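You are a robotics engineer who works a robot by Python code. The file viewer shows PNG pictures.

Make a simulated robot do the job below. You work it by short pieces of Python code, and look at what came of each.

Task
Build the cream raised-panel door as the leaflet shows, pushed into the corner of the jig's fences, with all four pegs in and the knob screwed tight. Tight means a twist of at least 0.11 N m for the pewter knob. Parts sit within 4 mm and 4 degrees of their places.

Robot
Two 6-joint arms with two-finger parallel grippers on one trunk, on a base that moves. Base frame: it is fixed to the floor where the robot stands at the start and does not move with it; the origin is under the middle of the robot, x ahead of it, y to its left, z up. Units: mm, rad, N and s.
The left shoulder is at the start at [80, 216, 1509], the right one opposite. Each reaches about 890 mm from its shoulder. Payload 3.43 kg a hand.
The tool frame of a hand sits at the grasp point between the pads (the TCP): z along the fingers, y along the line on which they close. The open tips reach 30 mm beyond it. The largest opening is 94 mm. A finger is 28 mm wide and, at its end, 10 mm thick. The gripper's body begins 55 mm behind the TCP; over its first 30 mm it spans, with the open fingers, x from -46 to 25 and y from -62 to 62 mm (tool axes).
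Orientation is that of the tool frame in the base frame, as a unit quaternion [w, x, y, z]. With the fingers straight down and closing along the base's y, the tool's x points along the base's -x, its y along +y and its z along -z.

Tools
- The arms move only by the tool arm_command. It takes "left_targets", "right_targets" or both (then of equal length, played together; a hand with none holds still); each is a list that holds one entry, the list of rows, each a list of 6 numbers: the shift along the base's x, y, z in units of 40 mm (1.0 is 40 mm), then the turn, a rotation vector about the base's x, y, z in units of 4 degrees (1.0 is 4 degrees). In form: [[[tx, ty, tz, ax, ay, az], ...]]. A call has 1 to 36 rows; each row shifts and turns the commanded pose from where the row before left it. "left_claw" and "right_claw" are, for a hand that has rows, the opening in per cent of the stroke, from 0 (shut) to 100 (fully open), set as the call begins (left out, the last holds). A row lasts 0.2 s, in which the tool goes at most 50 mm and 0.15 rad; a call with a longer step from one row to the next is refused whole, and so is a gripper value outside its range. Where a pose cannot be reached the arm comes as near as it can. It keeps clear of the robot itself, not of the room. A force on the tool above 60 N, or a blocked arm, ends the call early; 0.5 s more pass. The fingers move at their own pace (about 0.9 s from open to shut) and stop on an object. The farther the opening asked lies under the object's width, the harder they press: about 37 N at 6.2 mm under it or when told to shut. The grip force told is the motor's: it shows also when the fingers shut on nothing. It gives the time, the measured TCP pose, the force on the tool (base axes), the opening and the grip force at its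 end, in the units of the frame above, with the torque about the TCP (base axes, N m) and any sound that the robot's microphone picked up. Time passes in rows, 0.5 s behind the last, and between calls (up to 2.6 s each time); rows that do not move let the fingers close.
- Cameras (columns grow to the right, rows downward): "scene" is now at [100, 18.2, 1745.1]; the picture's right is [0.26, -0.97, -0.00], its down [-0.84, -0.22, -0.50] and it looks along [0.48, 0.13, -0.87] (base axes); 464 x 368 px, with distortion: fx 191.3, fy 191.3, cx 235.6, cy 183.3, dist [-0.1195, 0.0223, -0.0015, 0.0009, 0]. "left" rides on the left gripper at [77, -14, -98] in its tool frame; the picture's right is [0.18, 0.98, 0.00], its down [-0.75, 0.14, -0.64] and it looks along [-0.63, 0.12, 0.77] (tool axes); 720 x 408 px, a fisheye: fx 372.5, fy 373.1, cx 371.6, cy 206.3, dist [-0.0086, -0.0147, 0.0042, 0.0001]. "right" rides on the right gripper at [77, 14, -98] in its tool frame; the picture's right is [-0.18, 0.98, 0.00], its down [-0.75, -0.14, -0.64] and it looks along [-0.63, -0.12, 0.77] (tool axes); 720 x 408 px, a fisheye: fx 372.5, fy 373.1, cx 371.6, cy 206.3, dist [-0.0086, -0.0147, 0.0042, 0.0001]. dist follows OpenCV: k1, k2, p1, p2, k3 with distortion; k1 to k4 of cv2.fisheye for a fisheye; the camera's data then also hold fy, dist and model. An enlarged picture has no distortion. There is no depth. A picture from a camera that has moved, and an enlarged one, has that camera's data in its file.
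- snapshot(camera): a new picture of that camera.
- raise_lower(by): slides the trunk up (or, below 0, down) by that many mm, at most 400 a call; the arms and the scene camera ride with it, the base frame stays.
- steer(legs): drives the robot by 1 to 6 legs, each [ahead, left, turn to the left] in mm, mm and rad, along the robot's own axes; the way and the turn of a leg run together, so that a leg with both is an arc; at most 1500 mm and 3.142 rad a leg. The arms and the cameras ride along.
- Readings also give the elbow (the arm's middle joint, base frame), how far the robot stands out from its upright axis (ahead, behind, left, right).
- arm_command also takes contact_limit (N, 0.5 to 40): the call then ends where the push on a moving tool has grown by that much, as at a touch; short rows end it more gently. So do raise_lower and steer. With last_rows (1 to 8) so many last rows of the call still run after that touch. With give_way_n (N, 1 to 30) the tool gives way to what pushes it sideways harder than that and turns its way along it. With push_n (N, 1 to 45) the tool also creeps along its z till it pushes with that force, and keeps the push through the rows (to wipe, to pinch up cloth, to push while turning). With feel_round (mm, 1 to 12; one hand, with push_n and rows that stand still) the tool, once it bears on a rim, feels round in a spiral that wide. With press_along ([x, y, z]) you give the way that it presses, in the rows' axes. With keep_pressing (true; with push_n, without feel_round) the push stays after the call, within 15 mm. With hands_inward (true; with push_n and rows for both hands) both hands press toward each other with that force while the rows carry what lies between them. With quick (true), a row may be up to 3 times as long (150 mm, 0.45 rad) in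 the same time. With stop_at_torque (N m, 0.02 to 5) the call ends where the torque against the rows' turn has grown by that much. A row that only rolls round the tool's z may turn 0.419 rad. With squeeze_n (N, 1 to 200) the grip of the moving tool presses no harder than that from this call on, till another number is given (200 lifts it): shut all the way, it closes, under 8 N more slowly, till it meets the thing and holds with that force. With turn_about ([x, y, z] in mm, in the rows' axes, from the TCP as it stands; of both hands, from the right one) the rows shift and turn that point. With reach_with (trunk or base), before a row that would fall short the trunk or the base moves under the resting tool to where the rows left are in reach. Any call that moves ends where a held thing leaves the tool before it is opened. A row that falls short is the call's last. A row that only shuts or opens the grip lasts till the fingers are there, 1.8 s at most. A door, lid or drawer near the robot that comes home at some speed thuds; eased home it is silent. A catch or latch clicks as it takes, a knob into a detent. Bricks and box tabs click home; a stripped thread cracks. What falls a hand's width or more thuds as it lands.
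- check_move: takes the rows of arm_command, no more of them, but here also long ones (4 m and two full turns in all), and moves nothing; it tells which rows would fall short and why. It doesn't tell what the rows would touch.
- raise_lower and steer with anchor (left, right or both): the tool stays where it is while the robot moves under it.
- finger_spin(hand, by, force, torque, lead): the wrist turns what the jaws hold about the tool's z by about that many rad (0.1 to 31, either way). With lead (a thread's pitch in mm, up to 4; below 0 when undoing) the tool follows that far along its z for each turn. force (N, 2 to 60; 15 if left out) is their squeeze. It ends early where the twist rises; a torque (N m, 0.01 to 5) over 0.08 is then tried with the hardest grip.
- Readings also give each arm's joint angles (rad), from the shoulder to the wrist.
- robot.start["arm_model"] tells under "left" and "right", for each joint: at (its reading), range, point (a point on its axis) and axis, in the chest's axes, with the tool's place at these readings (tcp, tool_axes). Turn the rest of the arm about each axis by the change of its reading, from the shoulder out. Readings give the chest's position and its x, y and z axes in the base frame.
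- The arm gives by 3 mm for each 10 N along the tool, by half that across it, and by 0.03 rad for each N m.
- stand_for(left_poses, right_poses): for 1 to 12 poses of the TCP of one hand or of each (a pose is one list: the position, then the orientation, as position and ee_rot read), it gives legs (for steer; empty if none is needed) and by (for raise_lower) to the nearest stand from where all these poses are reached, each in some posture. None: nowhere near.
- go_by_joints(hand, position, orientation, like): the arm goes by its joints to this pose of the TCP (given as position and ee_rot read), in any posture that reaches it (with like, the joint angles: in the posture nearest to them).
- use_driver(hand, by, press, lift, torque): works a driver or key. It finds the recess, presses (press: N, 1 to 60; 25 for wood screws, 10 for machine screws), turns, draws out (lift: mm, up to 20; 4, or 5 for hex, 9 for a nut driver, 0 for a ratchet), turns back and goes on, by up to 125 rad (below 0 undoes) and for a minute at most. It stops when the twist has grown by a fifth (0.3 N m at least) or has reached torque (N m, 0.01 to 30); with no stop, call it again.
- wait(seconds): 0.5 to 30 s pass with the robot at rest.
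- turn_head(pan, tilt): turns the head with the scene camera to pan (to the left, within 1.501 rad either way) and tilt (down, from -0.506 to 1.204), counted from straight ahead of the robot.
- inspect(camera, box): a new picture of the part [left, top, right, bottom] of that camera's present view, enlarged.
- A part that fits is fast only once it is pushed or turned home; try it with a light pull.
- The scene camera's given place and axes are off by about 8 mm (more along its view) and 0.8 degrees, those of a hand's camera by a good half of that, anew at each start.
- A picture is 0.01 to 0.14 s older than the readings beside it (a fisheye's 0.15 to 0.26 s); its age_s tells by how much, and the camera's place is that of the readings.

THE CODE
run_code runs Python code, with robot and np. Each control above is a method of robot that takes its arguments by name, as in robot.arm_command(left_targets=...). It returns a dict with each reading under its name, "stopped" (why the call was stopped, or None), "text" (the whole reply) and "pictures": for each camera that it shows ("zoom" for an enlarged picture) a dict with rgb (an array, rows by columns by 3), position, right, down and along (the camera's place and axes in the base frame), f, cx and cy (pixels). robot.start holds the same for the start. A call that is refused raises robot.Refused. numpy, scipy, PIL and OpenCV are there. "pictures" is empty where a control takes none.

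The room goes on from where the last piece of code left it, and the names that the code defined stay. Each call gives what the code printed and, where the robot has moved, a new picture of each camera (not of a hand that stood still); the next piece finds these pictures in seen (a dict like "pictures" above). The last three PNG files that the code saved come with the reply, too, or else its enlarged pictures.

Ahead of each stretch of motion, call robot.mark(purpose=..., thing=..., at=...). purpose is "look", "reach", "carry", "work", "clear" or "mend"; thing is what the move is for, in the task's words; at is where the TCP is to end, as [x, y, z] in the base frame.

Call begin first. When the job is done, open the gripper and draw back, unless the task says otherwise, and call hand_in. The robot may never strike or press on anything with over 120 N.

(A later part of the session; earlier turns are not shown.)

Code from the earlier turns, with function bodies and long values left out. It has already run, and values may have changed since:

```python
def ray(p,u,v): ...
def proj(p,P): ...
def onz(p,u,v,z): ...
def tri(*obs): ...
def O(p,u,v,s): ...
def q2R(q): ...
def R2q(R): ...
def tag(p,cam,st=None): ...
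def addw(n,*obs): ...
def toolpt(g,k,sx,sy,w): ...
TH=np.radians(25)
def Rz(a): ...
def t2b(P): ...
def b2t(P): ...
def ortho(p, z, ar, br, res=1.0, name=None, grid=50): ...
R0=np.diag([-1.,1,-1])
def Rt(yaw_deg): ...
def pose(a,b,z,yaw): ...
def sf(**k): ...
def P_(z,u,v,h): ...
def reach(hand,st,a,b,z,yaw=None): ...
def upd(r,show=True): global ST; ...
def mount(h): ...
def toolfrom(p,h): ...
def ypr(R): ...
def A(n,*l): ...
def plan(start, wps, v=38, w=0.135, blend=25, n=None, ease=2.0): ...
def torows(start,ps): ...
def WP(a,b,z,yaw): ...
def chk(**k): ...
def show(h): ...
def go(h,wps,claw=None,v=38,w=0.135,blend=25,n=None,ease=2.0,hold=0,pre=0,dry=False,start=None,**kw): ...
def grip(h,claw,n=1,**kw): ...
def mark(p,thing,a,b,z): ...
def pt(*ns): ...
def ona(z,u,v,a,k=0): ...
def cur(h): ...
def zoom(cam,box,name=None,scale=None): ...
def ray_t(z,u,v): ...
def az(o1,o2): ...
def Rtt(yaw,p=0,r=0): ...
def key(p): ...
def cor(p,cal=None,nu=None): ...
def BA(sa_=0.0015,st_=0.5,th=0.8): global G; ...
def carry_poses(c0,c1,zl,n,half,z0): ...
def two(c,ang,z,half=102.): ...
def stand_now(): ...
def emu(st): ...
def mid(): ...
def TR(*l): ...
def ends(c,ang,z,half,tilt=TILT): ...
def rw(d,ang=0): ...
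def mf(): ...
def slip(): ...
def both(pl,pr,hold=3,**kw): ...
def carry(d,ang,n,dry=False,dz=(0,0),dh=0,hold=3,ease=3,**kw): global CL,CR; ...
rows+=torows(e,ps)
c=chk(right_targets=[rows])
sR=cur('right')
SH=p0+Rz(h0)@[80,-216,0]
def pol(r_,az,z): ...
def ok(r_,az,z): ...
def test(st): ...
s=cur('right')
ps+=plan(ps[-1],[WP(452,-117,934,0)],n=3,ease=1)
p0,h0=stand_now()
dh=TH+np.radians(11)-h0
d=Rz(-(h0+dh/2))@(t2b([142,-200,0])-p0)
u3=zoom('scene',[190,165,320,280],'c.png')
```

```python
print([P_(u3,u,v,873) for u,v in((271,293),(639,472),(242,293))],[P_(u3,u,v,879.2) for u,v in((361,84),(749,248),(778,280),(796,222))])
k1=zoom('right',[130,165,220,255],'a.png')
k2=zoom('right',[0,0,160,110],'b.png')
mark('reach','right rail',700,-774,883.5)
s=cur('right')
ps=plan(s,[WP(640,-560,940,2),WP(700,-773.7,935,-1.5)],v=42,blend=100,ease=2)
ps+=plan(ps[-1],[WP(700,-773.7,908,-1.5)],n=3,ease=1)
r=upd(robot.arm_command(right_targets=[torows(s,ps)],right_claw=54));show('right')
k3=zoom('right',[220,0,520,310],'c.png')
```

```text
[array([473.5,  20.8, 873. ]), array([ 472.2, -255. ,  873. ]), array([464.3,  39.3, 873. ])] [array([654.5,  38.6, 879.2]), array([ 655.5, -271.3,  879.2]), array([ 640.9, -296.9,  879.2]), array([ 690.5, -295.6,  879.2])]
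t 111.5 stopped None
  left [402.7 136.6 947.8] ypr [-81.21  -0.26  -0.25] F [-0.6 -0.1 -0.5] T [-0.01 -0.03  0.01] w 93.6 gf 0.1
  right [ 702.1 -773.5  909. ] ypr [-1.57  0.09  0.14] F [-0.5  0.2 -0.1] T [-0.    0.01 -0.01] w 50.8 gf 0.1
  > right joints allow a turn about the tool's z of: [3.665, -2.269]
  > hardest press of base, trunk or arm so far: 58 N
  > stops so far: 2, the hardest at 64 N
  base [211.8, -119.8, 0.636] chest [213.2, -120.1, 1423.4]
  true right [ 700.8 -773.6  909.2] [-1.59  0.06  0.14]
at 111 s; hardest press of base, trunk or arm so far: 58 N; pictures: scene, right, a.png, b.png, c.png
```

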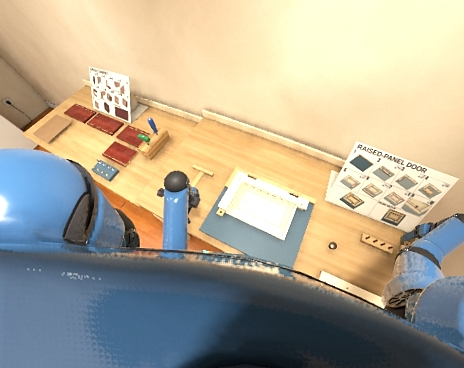

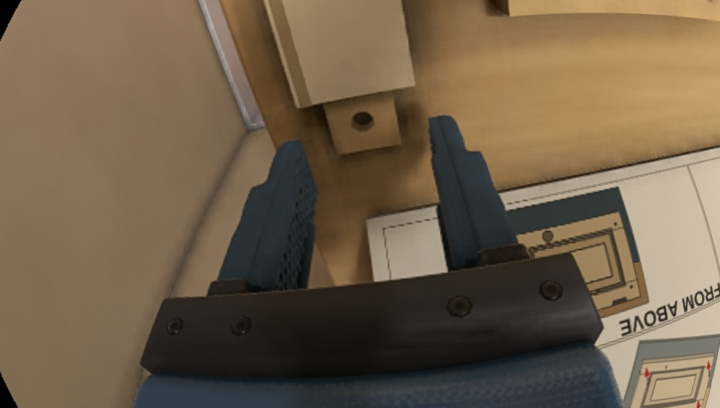

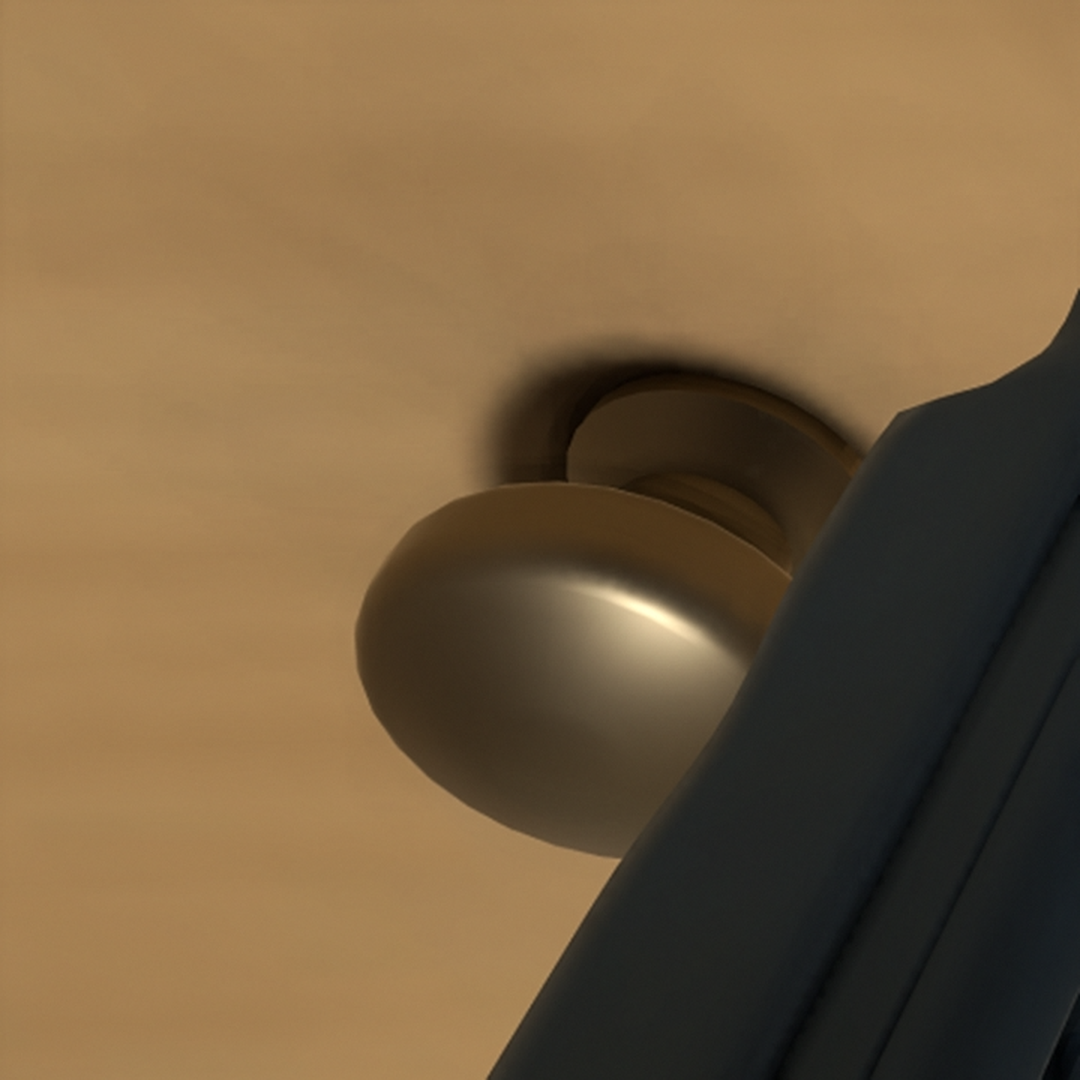

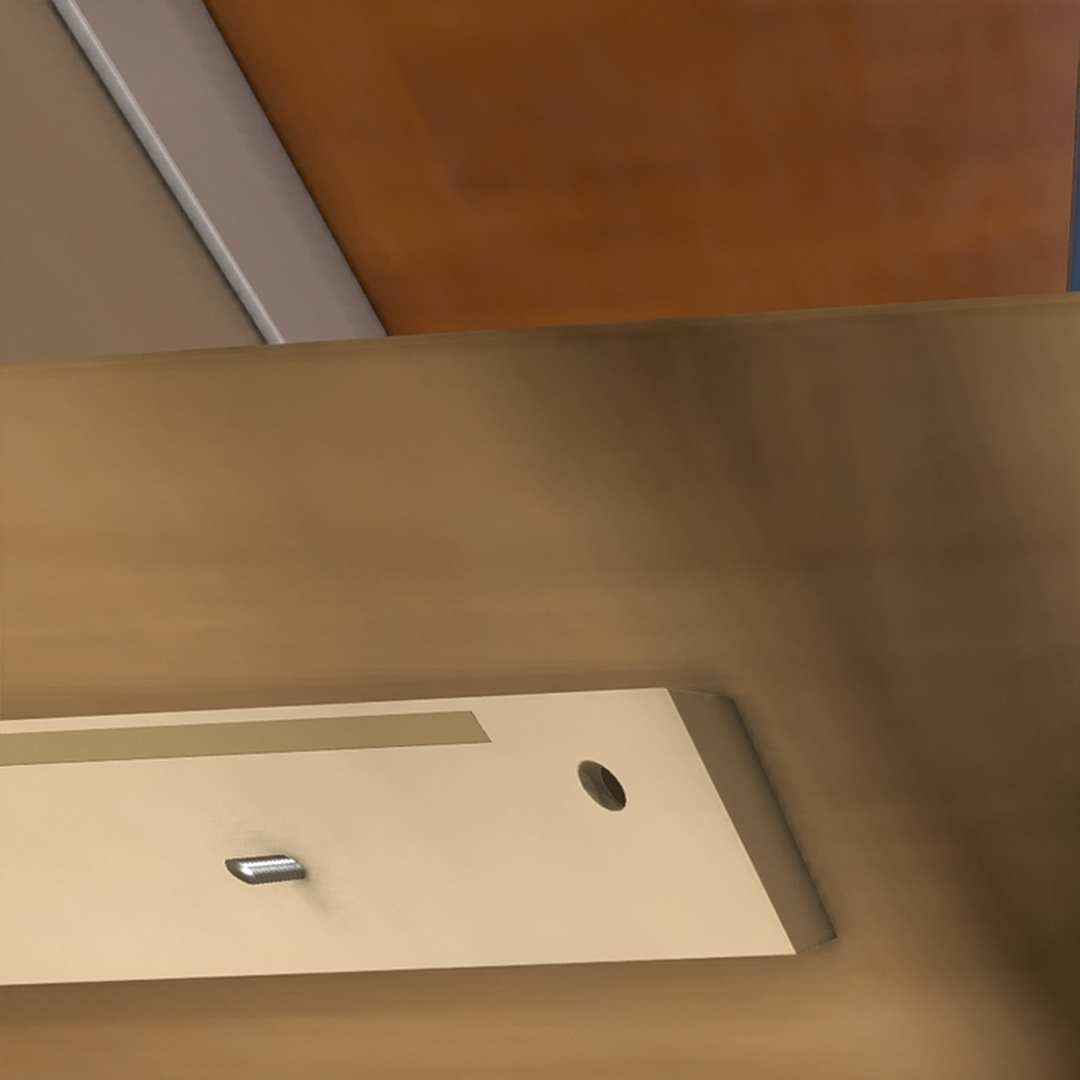

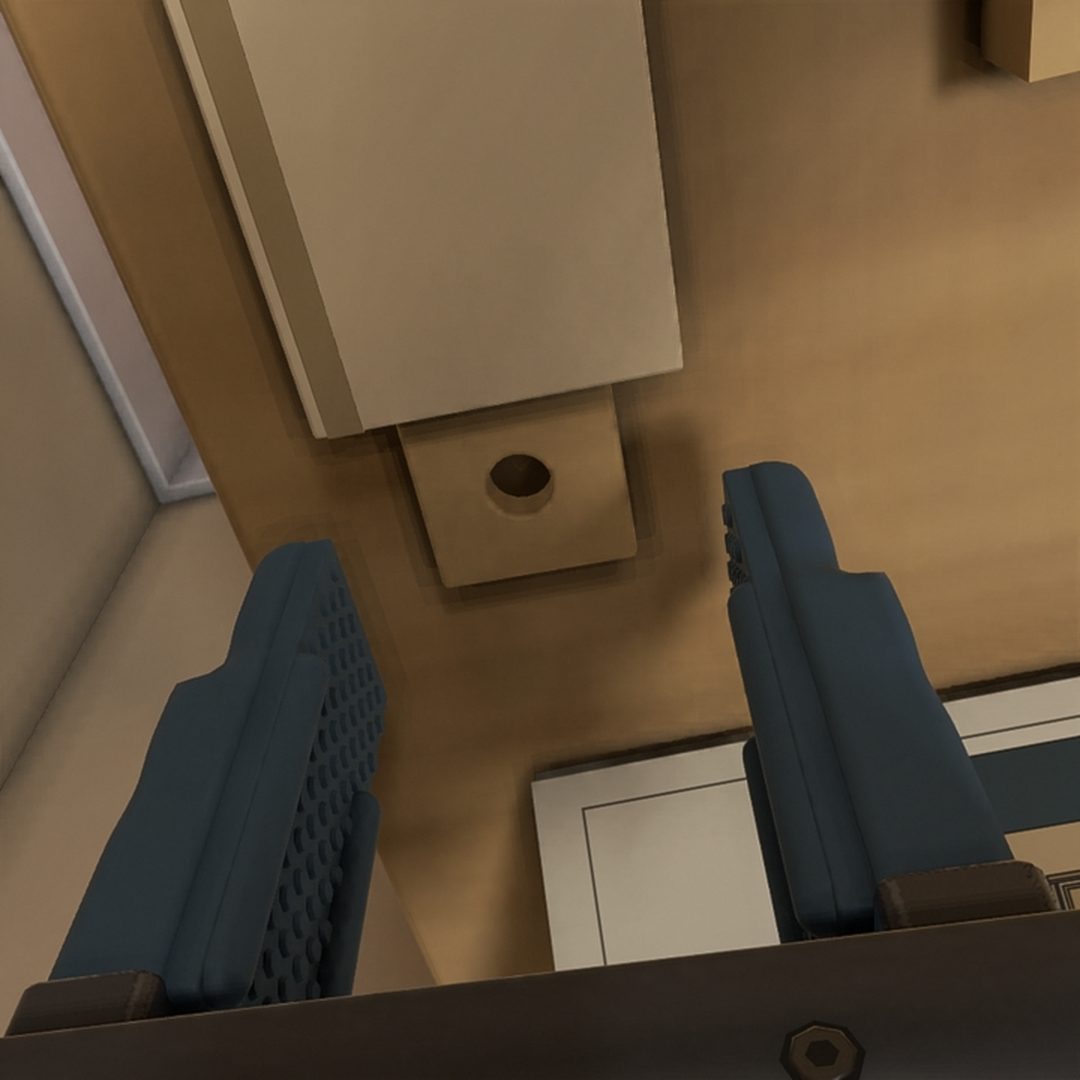

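```python
c1,c2=P_(k3,315,438,868.2),P_(k3,683,369,868.2);e1,e2=P_(k3,446,587,861.7),P_(k3,637,556,861.7)
print(c1,c2,e1,e2,P_(k3,520,486,861.7),P_(k3,642,0,868.2),P_(k3,171,0,868.2))
tp=b2t(k3['tool']['right'][0]);cu=b2t(cur('right')[0]);print(tp,cu)
sh=(c1+c2)/2;en=(e1+e2)/2
tg=np.array([sh[0]+23.5,en[1]+0.15,883.8])+(cu-tp)*[1,1,0];print(tg)
r=go('right',[(*tg,-1.5)],n=4,ease=1.5)
r=grip('right',0)
k4=zoom('right',[220,0,520,310],'c.png')
```

```text
[ 675.9 -799.8  868.2] [ 677.  -749.7  868.2] [ 706.2 -790.3  861.7] [ 707.1 -760.3  861.7] [ 691.9 -775.1  861.7] [ 636.1 -748.6  868.2] [ 625.4 -797.9  868.2]
[ 699.90769837 -773.61543593  909.30353889] [ 700.78105793 -773.56372076  909.18212333]
[ 700.82335955 -775.09828483  883.8       ]
t 112.6 stopped None
  left [402.6 136.8 947.8] ypr [-81.21  -0.26  -0.25] F [-0.2  0.8  0.3] T [ 0.01 -0.   -0.01] w 93.6 gf 0.1
  right [ 699.9 -774.4  882.3] ypr [-1.57 -0.09 -0.14] F [ 0.1  0.3 -0.1] T [ 0.03 -0.03 -0.03] w 50.8 gf 0.1
  > right joints allow a turn about the tool's z of: [3.665, -2.269]
  > hardest press of base, trunk or arm so far: 58 N
  > stops so far: 2, the hardest at 64 N
  base [211.7, -119.8, 0.636] chest [213.0, -120.0, 1423.4]
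  true right [ 699.8 -775.1  882.6] [-1.66 -0.14 -0.21]
t 113.6 stopped None
  left [402.6 136.8 947.7] ypr [-81.21  -0.26  -0.25] F [ 0.6 -0.2  0. ] T [ 0.01 -0.    0.  ] w 93.6 gf 0.2
  right [ 699.9 -774.   882.3] ypr [-1.57 -0.09 -0.14] F [-0.4 -0.3  0.1] T [ 0.06  0.04 -0.02] w 29.9 gf 36.5
  > left_mean force: [-0.08, 0.13, 0.19]
  > right_mean force: [-0.43, 0.23, -0.11]
  > right joints allow a turn about the tool's z of: [3.665, -2.269]
  > hardest press of base, trunk or arm so far: 58 N
  > stops so far: 2, the hardest at 64 N
  base [211.7, -119.8, 0.636] chest [213.1, -120.0, 1423.4]
  true right [ 699.9 -774.6  882.6] [-1.68 -0.12 -0.19]
at 114 s; hardest press of base, trunk or arm so far: 58 N; pictures: scene, right, c.png
```

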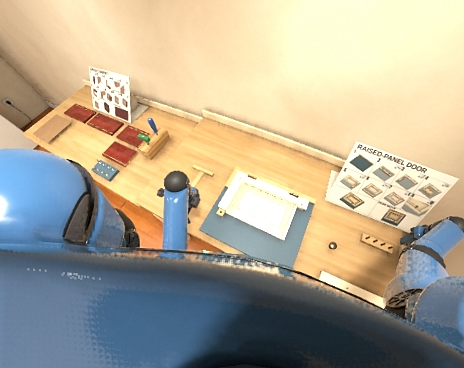

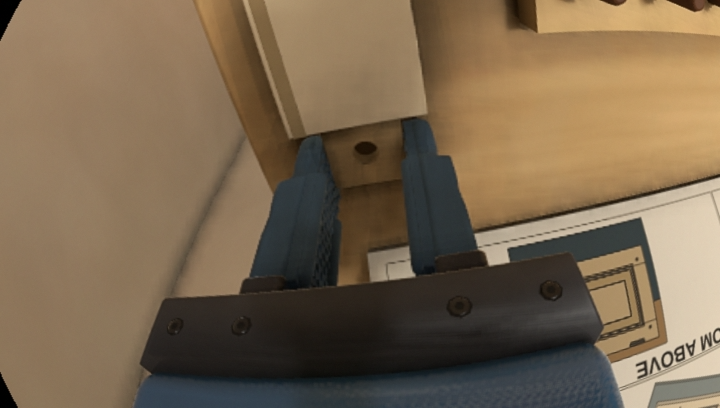

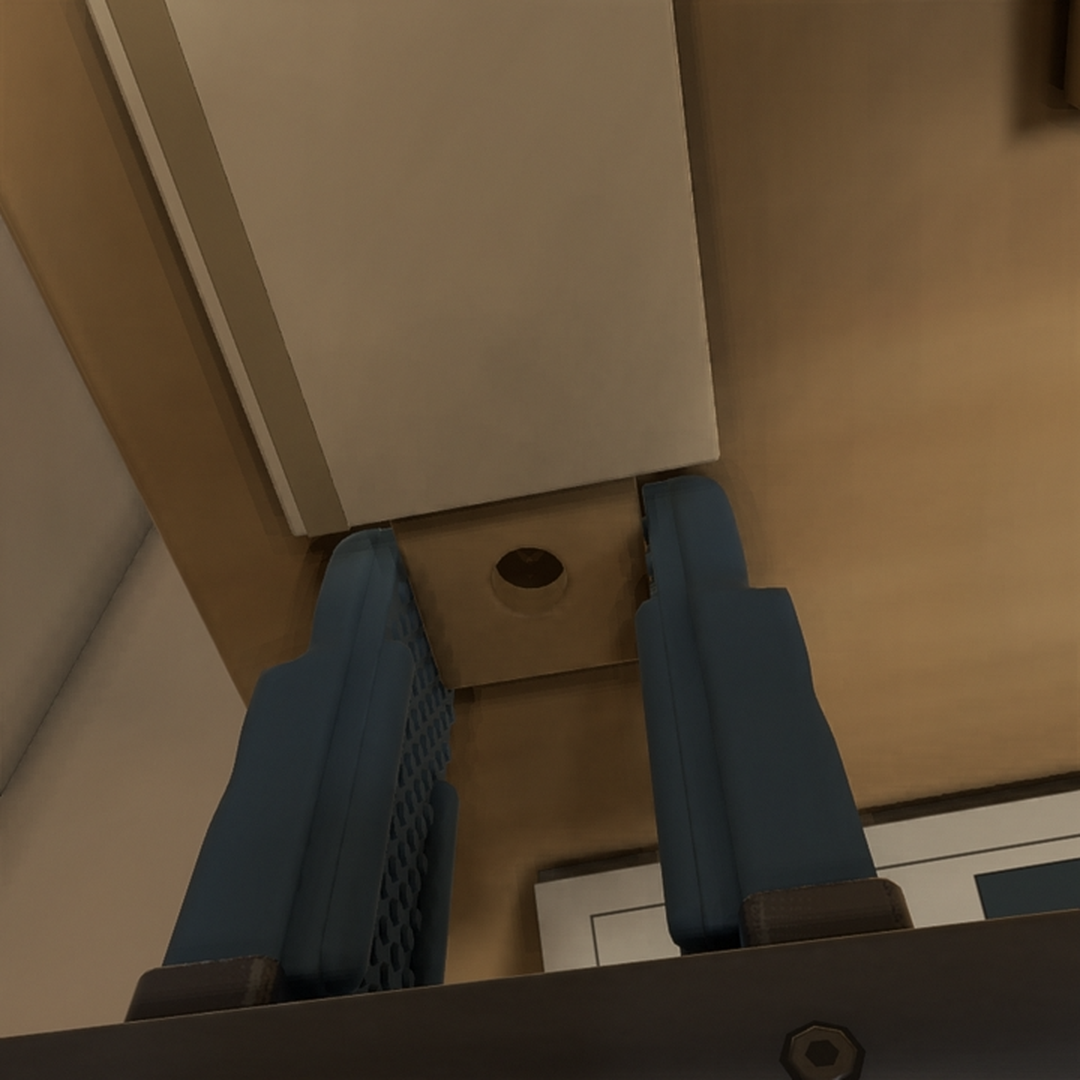

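```python
gR=cur('right')
def intool(z,u,v,zt):
    p,u,v=O(z,u,v,z.get('s',1.5));o,d=ray(cor(p,nu={}),u,v);t,R=z['tool'][z['cam']];o=R.T@(o-t);d=R.T@d;return (o+d*(zt-o[2])/d[2]).round(1)
mark('carry','right rail',421,-282,894)
r=go('right',[(697,-772,938,-1.5)],n=5,ease=1.5,hold=2)
k5=zoom('right',[220,0,520,310],'a.png');k6=zoom('scene',[340,215,440,305],'b.png')
```

```text
t 115.4 stopped None
  left [402.8 136.6 947.8] ypr [-81.21  -0.26  -0.25] F [ 0.8 -0.6  1. ] T [ 0.03 -0.   -0.02] w 93.6 gf 0.0
  right [ 697.2 -772.1  935.9] ypr [-1.1  0.   0. ] F [-0.8 -1.3 -0.1] T [-0.04 -0.1   0.03] w 29.9 gf 36.5
  > left_mean force: [-0.31, -0.11, -0.02]
  > right_mean force: [-0.2, -0.13, -0.93]
  > right joints allow a turn about the tool's z of: [3.665, -2.269]
  > hardest press of base, trunk or arm so far: 58 N
  > stops so far: 2, the hardest at 64 N
  base [211.7, -119.8, 0.636] chest [213.3, -120.2, 1423.4]
  true right [ 697.7 -772.   935.9] [-1.08 -0.05 -0.07]
at 115 s; hardest press of base, trunk or arm so far: 58 N; pictures: scene, right, a.png, b.png
```

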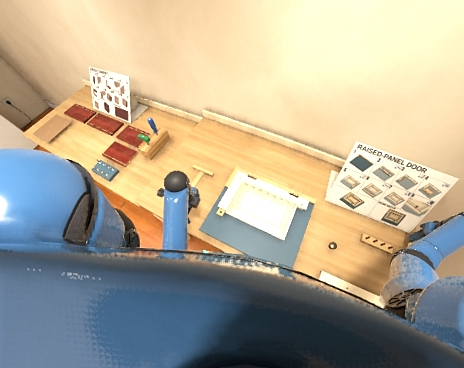

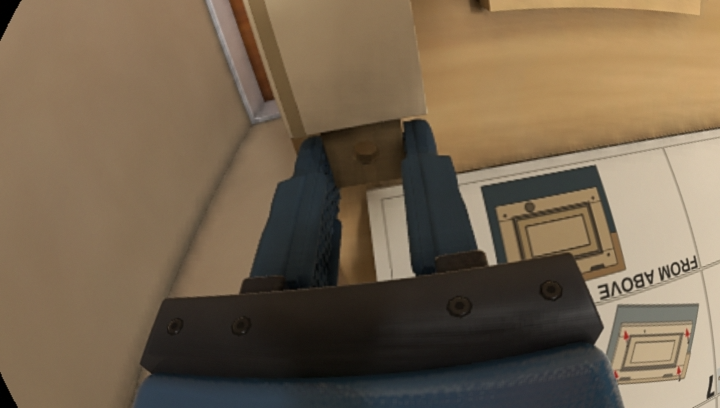

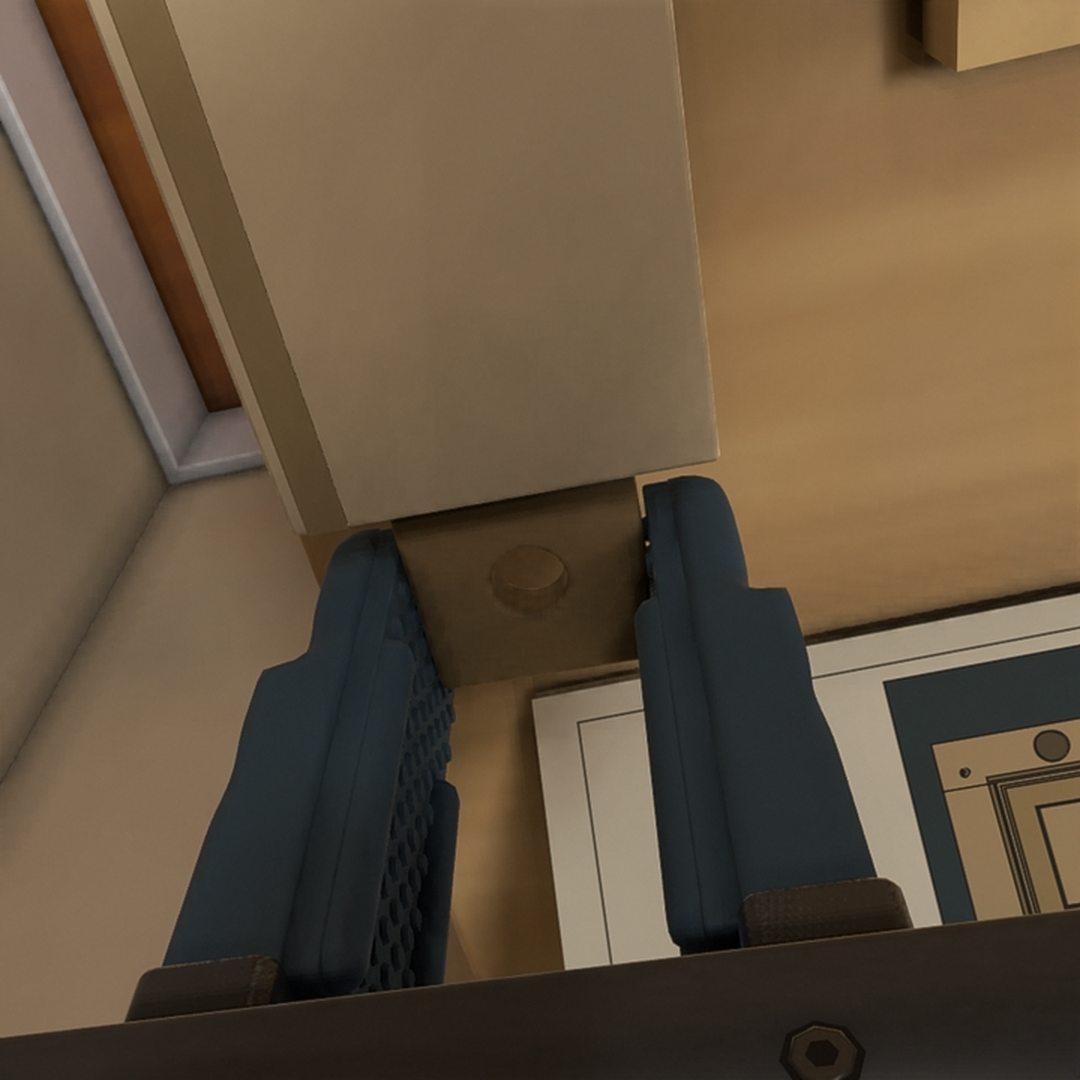

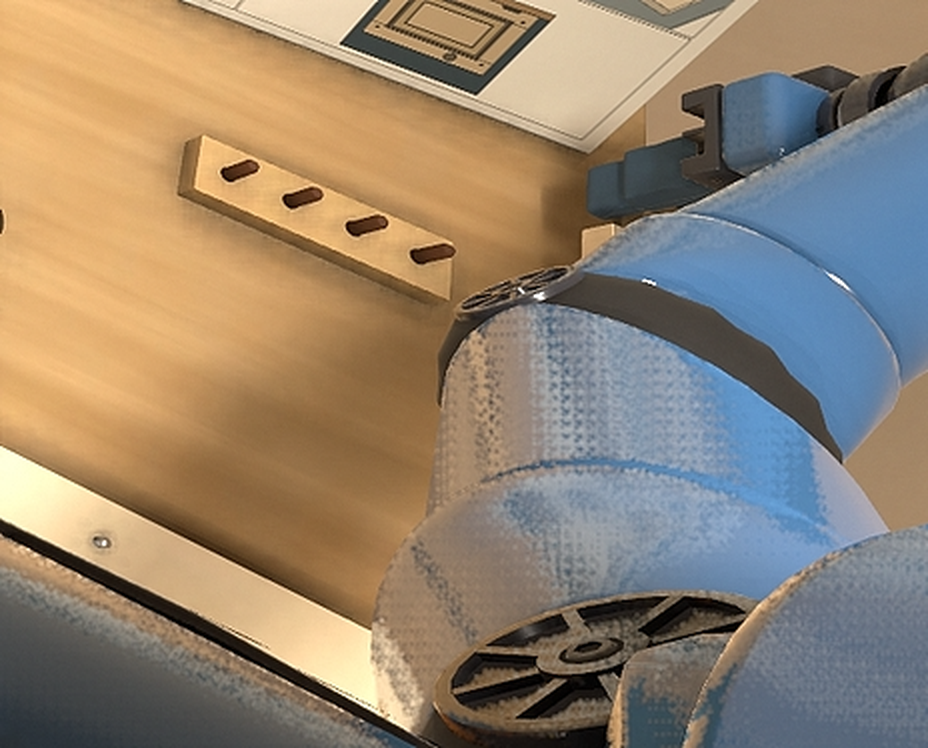

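```python
print([intool(k5,u,v,14.4) for u,v in((719,459),(673,0),(296,535),(86,0))])
s=cur('right')
ps=plan(s,[WP(585,-575,938,85),WP(421,-286,932,180)],v=40,w=.135,blend=100,ease=2)
ps+=plan(ps[-1],[WP(421,-286,901,180)],n=4,ease=1.5)
rows=torows(s,ps);print(len(rows));c=chk(right_targets=[rows])
if c['text'].startswith('every'):
    r=upd(robot.arm_command(right_targets=[rows]));show('right')
    k5=zoom('right',[130,0,600,260],'a.png');k6=zoom('scene',[265,195,325,275],'b.png')
```

```text
Traceback (most recent call last):
  File "code78", line 2, in <module>
    print([intool(k5,u,v,14.4) for u,v in((719,459),(673,0),(296,535),(86,0))])
           ~~~~~~^^^^^^^^^^^^^
  File "code77", line 4, in intool
    p,u,v=O(z,u,v,z.get('s',1.5));o,d=ray(cor(p,nu={}),u,v);t,R=z['tool'][z['cam']];o=R.T@(o-t);d=R.T@d;return (o+d*(zt-o[2])/d[2]).round(1)
                                                            ^^^
ValueError: too many values to unpack (expected 2)
at 115 s; hardest press of base, trunk or arm so far: 58 N; pictures: none, as the robot has not moved
```

```python
def intool(z,u,v,zt):
    p,u,v=O(z,u,v,z.get('s',1.5));o,d=ray(cor(p,nu={}),u,v);t,R=z['tool'][z['cam']][:2];o=R.T@(o-t);d=R.T@d;return (o+d*(zt-o[2])/d[2]).round(1)
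print([intool(k5,u,v,14.4) for u,v in((719,459),(673,0),(296,535),(86,0))])
s=cur('right')
ps=plan(s,[WP(585,-575,938,85),WP(421,-286,932,180)],v=40,w=.135,blend=100,ease=2)
ps+=plan(ps[-1],[WP(421,-286,901,180)],n=4,ease=1.5)
rows=torows(s,ps);print(len(rows));c=chk(right_targets=[rows])
if c['text'].startswith('every'):
    r=upd(robot.arm_command(right_targets=[rows]));show('right')
    k5=zoom('right',[130,0,600,260],'a.png');k6=zoom('scene',[265,195,325,275],'b.png')
```

```text
[array([23.4, 24.7, 14.4]), array([67. , 24.5, 14.4]), array([ 22.9, -24.9,  14.4]), array([ 76.5, -25.8,  14.4])]
30
every row is in reach
t 121.7 stopped None
  left [402.7 136.8 947.7] ypr [-81.21  -0.26  -0.25] F [-0.8 -0.1  0. ] T [0.01 0.   0.01] w 93.6 gf 0.0
  right [ 419.2 -284.6  903.1] ypr [179.96  -0.14   0.09] F [ 0.4  0.  -1.5] T [-0.01  0.13  0.  ] w 29.9 gf 37.5
  > right joints allow a turn about the tool's z of: [5.411, -0.349]
  > hardest press of base, trunk or arm so far: 58 N
  > stops so far: 2, the hardest at 64 N
  base [211.7, -119.8, 0.636] chest [213.1, -119.8, 1423.4]
  true right [ 419.8 -284.5  903.7] [179.87  -0.17   0.06]
at 122 s; hardest press of base, trunk or arm so far: 58 N; pictures: scene, right, a.png, b.png
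```

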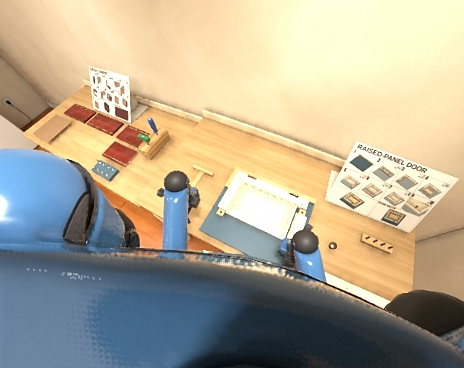

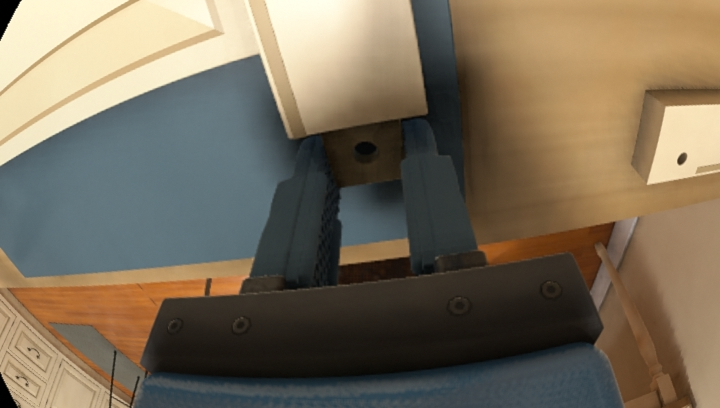

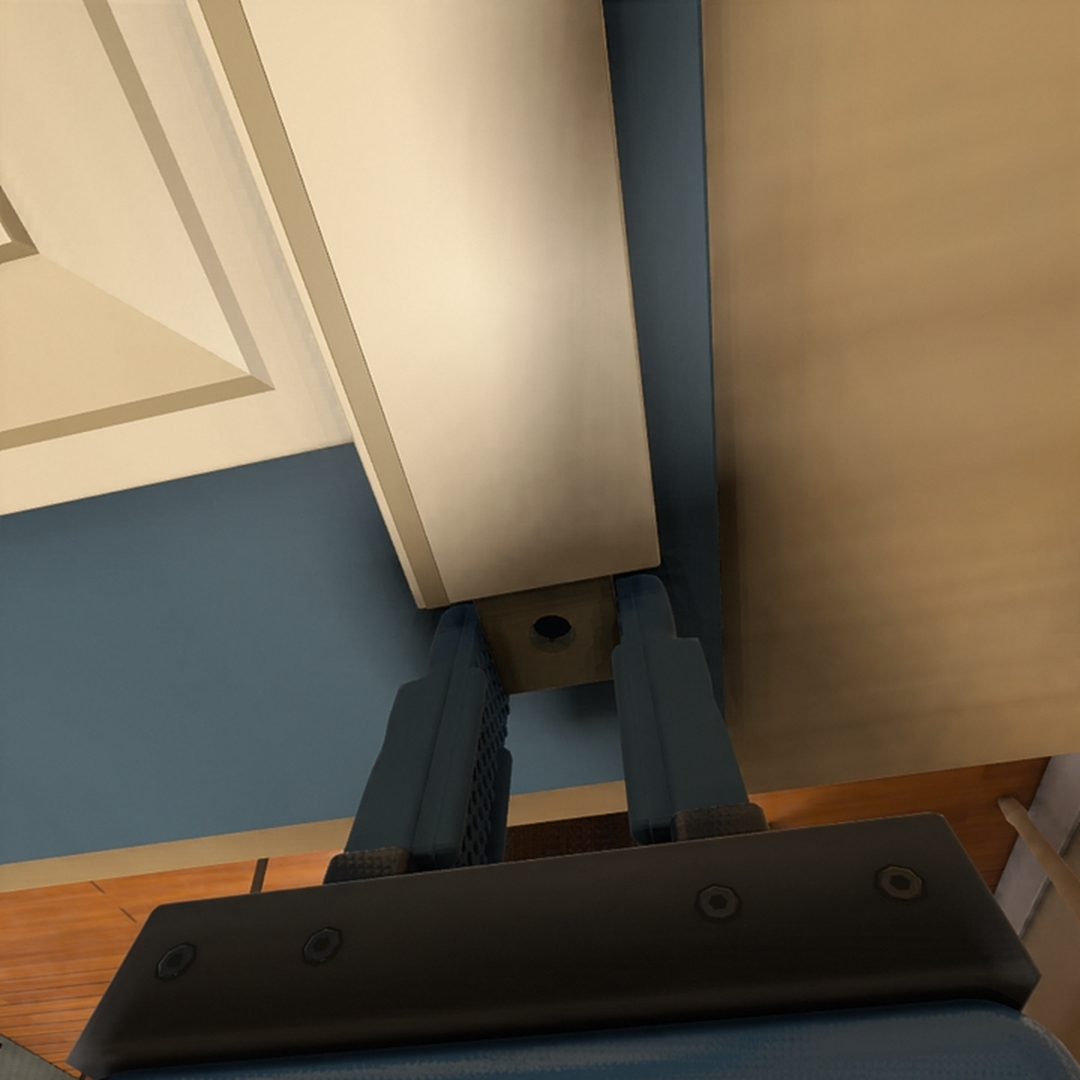

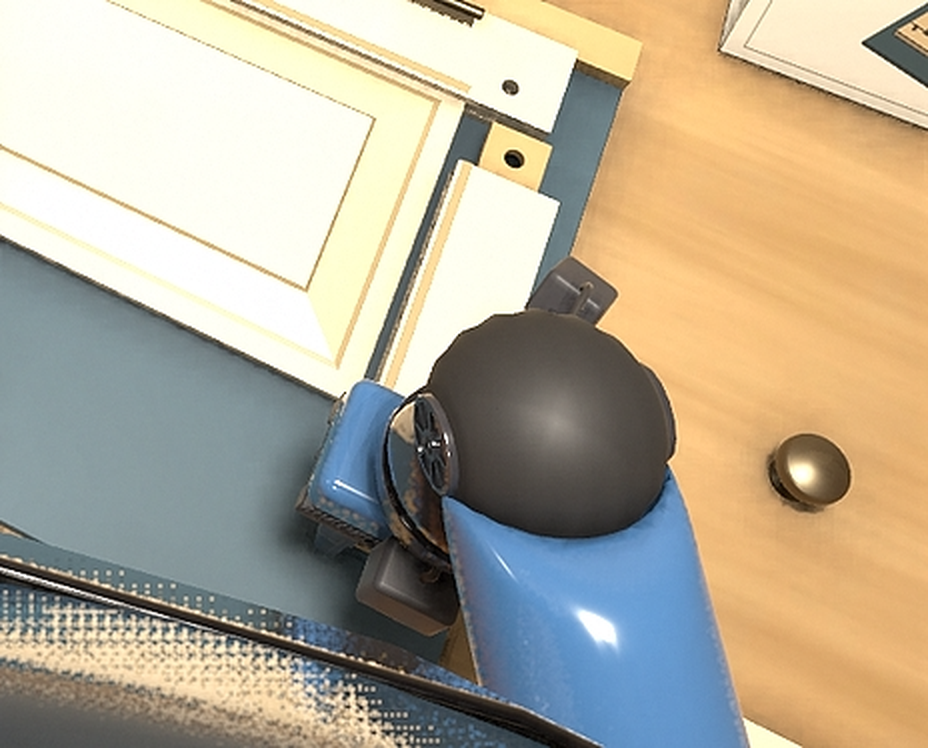

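```python
print('stile hole',P_(k6,510,87,879.2),'corner',P_(k6,551,131,879.2))
print('tenon hole',P_(k6,514,158,882.5),'tip',P_(k6,492,122,882.5),P_(k6,553,146,882.5),'shoulder',P_(k6,461,160,889),P_(k6,561,202,889),'edge',P_(k6,380,383,889))
print('panel edge',P_(k6,465,104,873),P_(k6,368,372,873))
print('cam: rail',[P_(k5,u,v,889.2) for u,v in((660,567),(602,0),(418,608),(185,0))],'mat edge',[P_(k5,u,v,860.5) for u,v in((703,0),(719,600))],'panel',P_(k5,275,389,873.5))
k7=zoom('scene',[288,196,312,220],'a.png')
```

```text
stile hole [ 655.1 -271.4  879.2] corner [ 641.2 -296.6  879.2]
tenon hole [ 617.5 -283.9  882.5] tip [ 631.  -268.5  882.5] [ 632.2 -299.2  882.5] shoulder [ 601.7 -260.1  889. ] [ 602.7 -309.7  889. ] edge [ 481.5 -260.5  889. ]
panel edge [ 639.2 -254.6  873. ] [ 489.1 -255.8  873. ]
cam: rail [array([ 442.8, -309.2,  889.2]), array([ 518.8, -308.9,  889.2]), array([ 443. , -259.1,  889.2]), array([ 528.3, -258.9,  889.2])] mat edge [array([ 520.2, -326.1,  860.5]), array([ 416.3, -325.4,  860.5])] panel [ 484.5 -242.5  873.5]
at 122 s; hardest press of base, trunk or arm so far: 58 N; pictures: a.png
```

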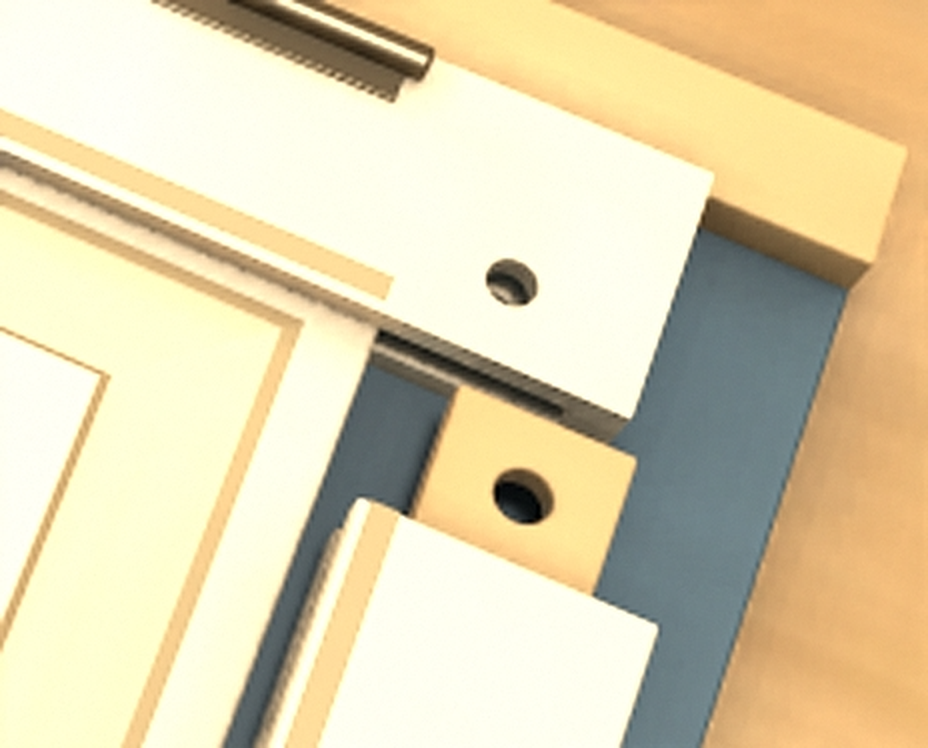

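```python
mark('carry','right rail',423,-272,893.5)
s=cur('right');t=b2t(s[0])
r=go('right',[(t2b([t[0]+1,t[1]+1.5,890.5]),Rtt(179.9,-.4,-.1))],n=6,ease=.5,contact_limit=4)
rows=[rw([0.5,2.2,-.6])]*2+[rw([0.5,2.2,0])]*3
r=upd(robot.arm_command(right_targets=[rows],contact_limit=6));show('right')
k7=zoom('scene',[284,196,312,224],'a.png');k6=zoom('scene',[265,195,325,275],'b.png')
```

```text
t 123.4 stopped stopped in row 6 (right hand): the force on the tool changed by as much as was asked; the commanded pose now lies on the row's line, as far along as the tool got
  left [402.8 136.8 947.6] ypr [-81.21  -0.26  -0.25] F [ 0.3  0.3 -0.1] T [0.01 0.02 0.  ] w 93.6 gf 0.0
  right [ 421.7 -285.8  894.5] ypr [179.96   0.     0.  ] F [ 0.2 -0.3 -1.5] T [-0.02  0.11  0.  ] w 29.9 gf 36.7
  > right joints allow a turn about the tool's z of: [5.411, -0.349]
  > hardest press of base, trunk or arm so far: 58 N
  > stops so far: 2, the hardest at 64 N
  > stopped in row 6 (right hand): the force on the tool changed by as much as was asked; the commanded pose now lies on the row's line, as far along as the tool got
  base [211.8, -119.8, 0.636] chest [213.2, -119.7, 1423.4]
  true right [ 421.8 -285.7  894.9] [179.89  -0.01   0.02]
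t 124.7 stopped None
  left [402.5 136.7 947.8] ypr [-81.21  -0.26  -0.25] F [-0.3  0.1  0.4] T [-0.   -0.01  0.03] w 93.6 gf 0.0
  right [ 424.7 -274.6  895.8] ypr [179.96   0.     0.  ] F [-1.  -0.4  0.7] T [ 0.04  0.07 -0.02] w 29.9 gf 36.8
  > right joints allow a turn about the tool's z of: [5.411, -0.524]
  > hardest press of base, trunk or arm so far: 58 N
  > stops so far: 2, the hardest at 64 N
  base [211.7, -119.8, 0.636] chest [212.9, -120.0, 1423.4]
  true right [ 423.8 -273.8  894.5] [179.9    0.02   0.08]
at 125 s; hardest press of base, trunk or arm so far: 58 N; pictures: scene, right, a.png, b.png
```

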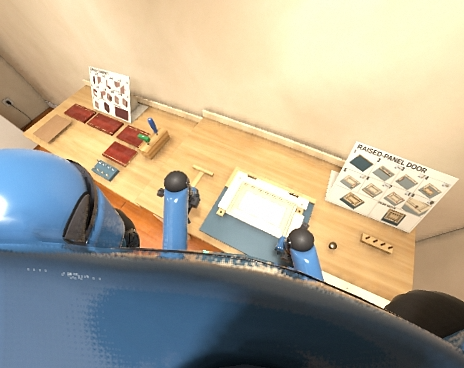

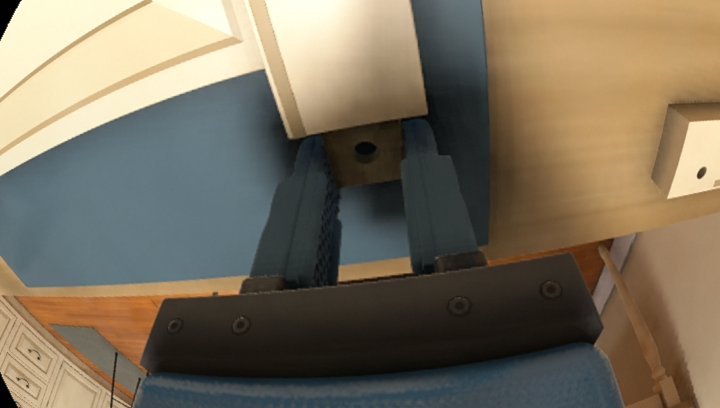

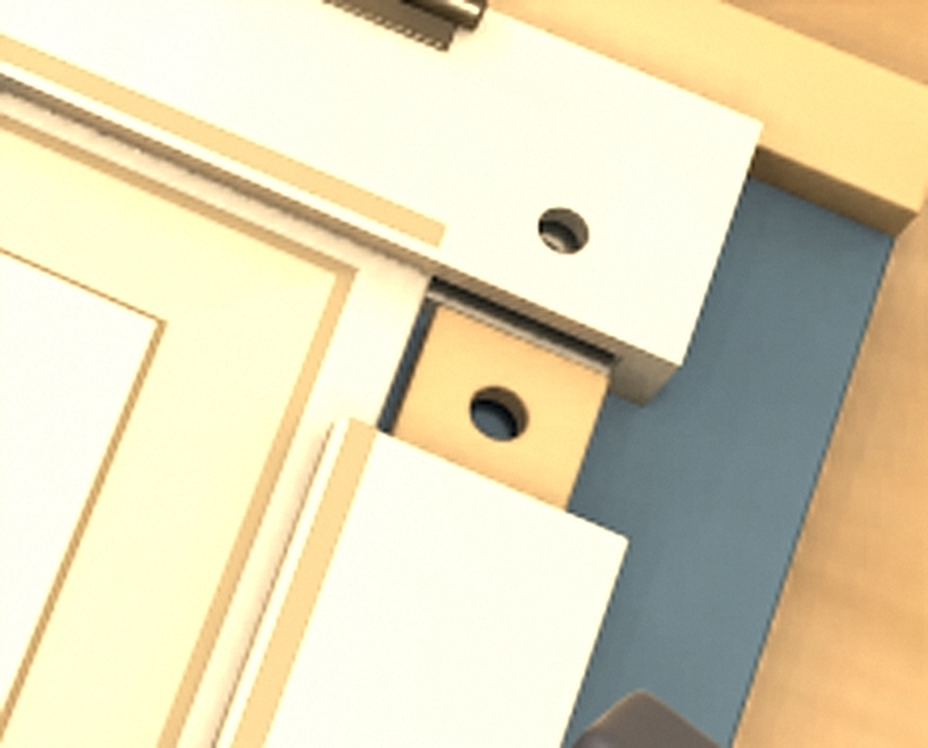

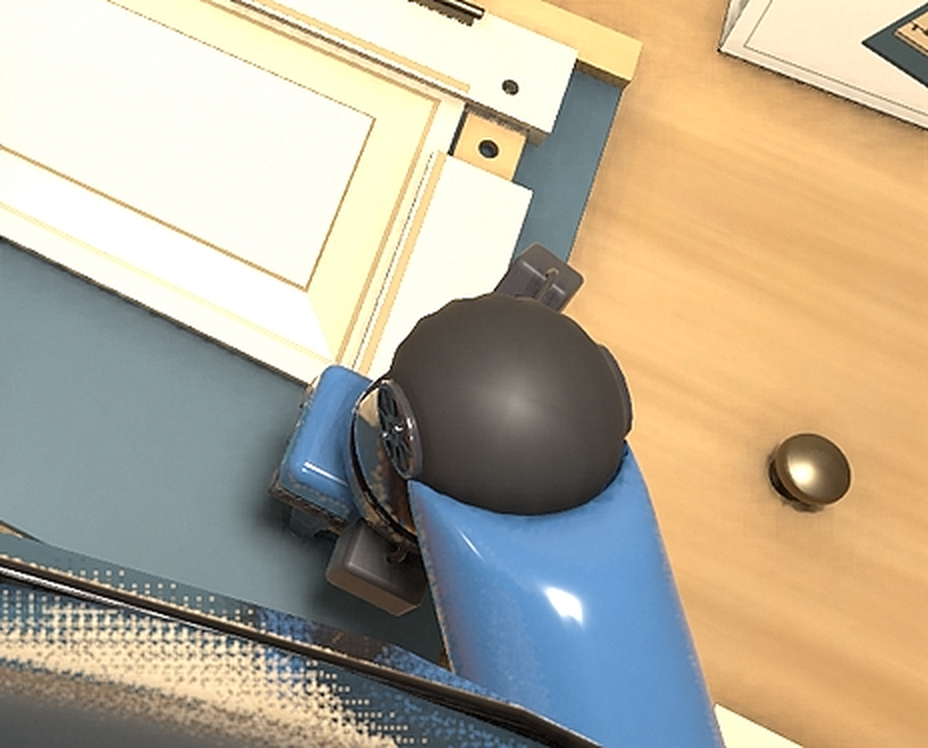

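```python
h1,h2=P_(k7,563,231,879.2),P_(k7,499,414,873.2);print(h1,h2,P_(k7,627,541,879.2),P_(k7,681,365,879.2))
db=h1[1]-h2[1];da=h1[0]-h2[0];print(db,da)
mark('work','right rail',458,-272,894)
rows=[rw([1,db/2,0])]*2+[rw([(da+4-2)/9,0,0])]*9
r=upd(robot.arm_command(right_targets=[rows],contact_limit=10));show('right')
k7=zoom('scene',[284,196,312,224],'a.png');k5=zoom('right',[200,0,480,200],'b.png')
```

```text
[ 654.7 -271.9  879.2] [ 620.7 -273.   873.2] [ 605.6 -297.8  879.2] [ 639.9 -296.9  879.2]
1.1000000000000227 34.0
t 127.7 stopped stopped in row 11 (right hand): the force on the tool changed by as much as was asked; the commanded pose now lies on the row's line, as far along as the tool got
  left [402.4 136.8 947.8] ypr [-81.21  -0.26  -0.25] F [0.1 0.3 0.1] T [ 0.02  0.   -0.01] w 93.6 gf 0.1
  right [ 457.4 -272.8  894.5] ypr [179.96  -0.11  -0.02] F [0.1 0.5 0.1] T [0.01 0.09 0.  ] w 29.9 gf 36.7
  > right joints allow a turn about the tool's z of: [5.585, -0.349]
  > hardest press of base, trunk or arm so far: 58 N
  > stops so far: 2, the hardest at 64 N
  > stopped in row 11 (right hand): the force on the tool changed by as much as was asked; the commanded pose now lies on the row's line, as far along as the tool got
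  base [211.8, -119.7, 0.636] chest [212.7, -120.0, 1423.4]
  true right [ 457.3 -272.5  894.9] [179.9   -0.08   0.02]
at 128 s; hardest press of base, trunk or arm so far: 58 N; pictures: scene, right, a.png, b.png
```

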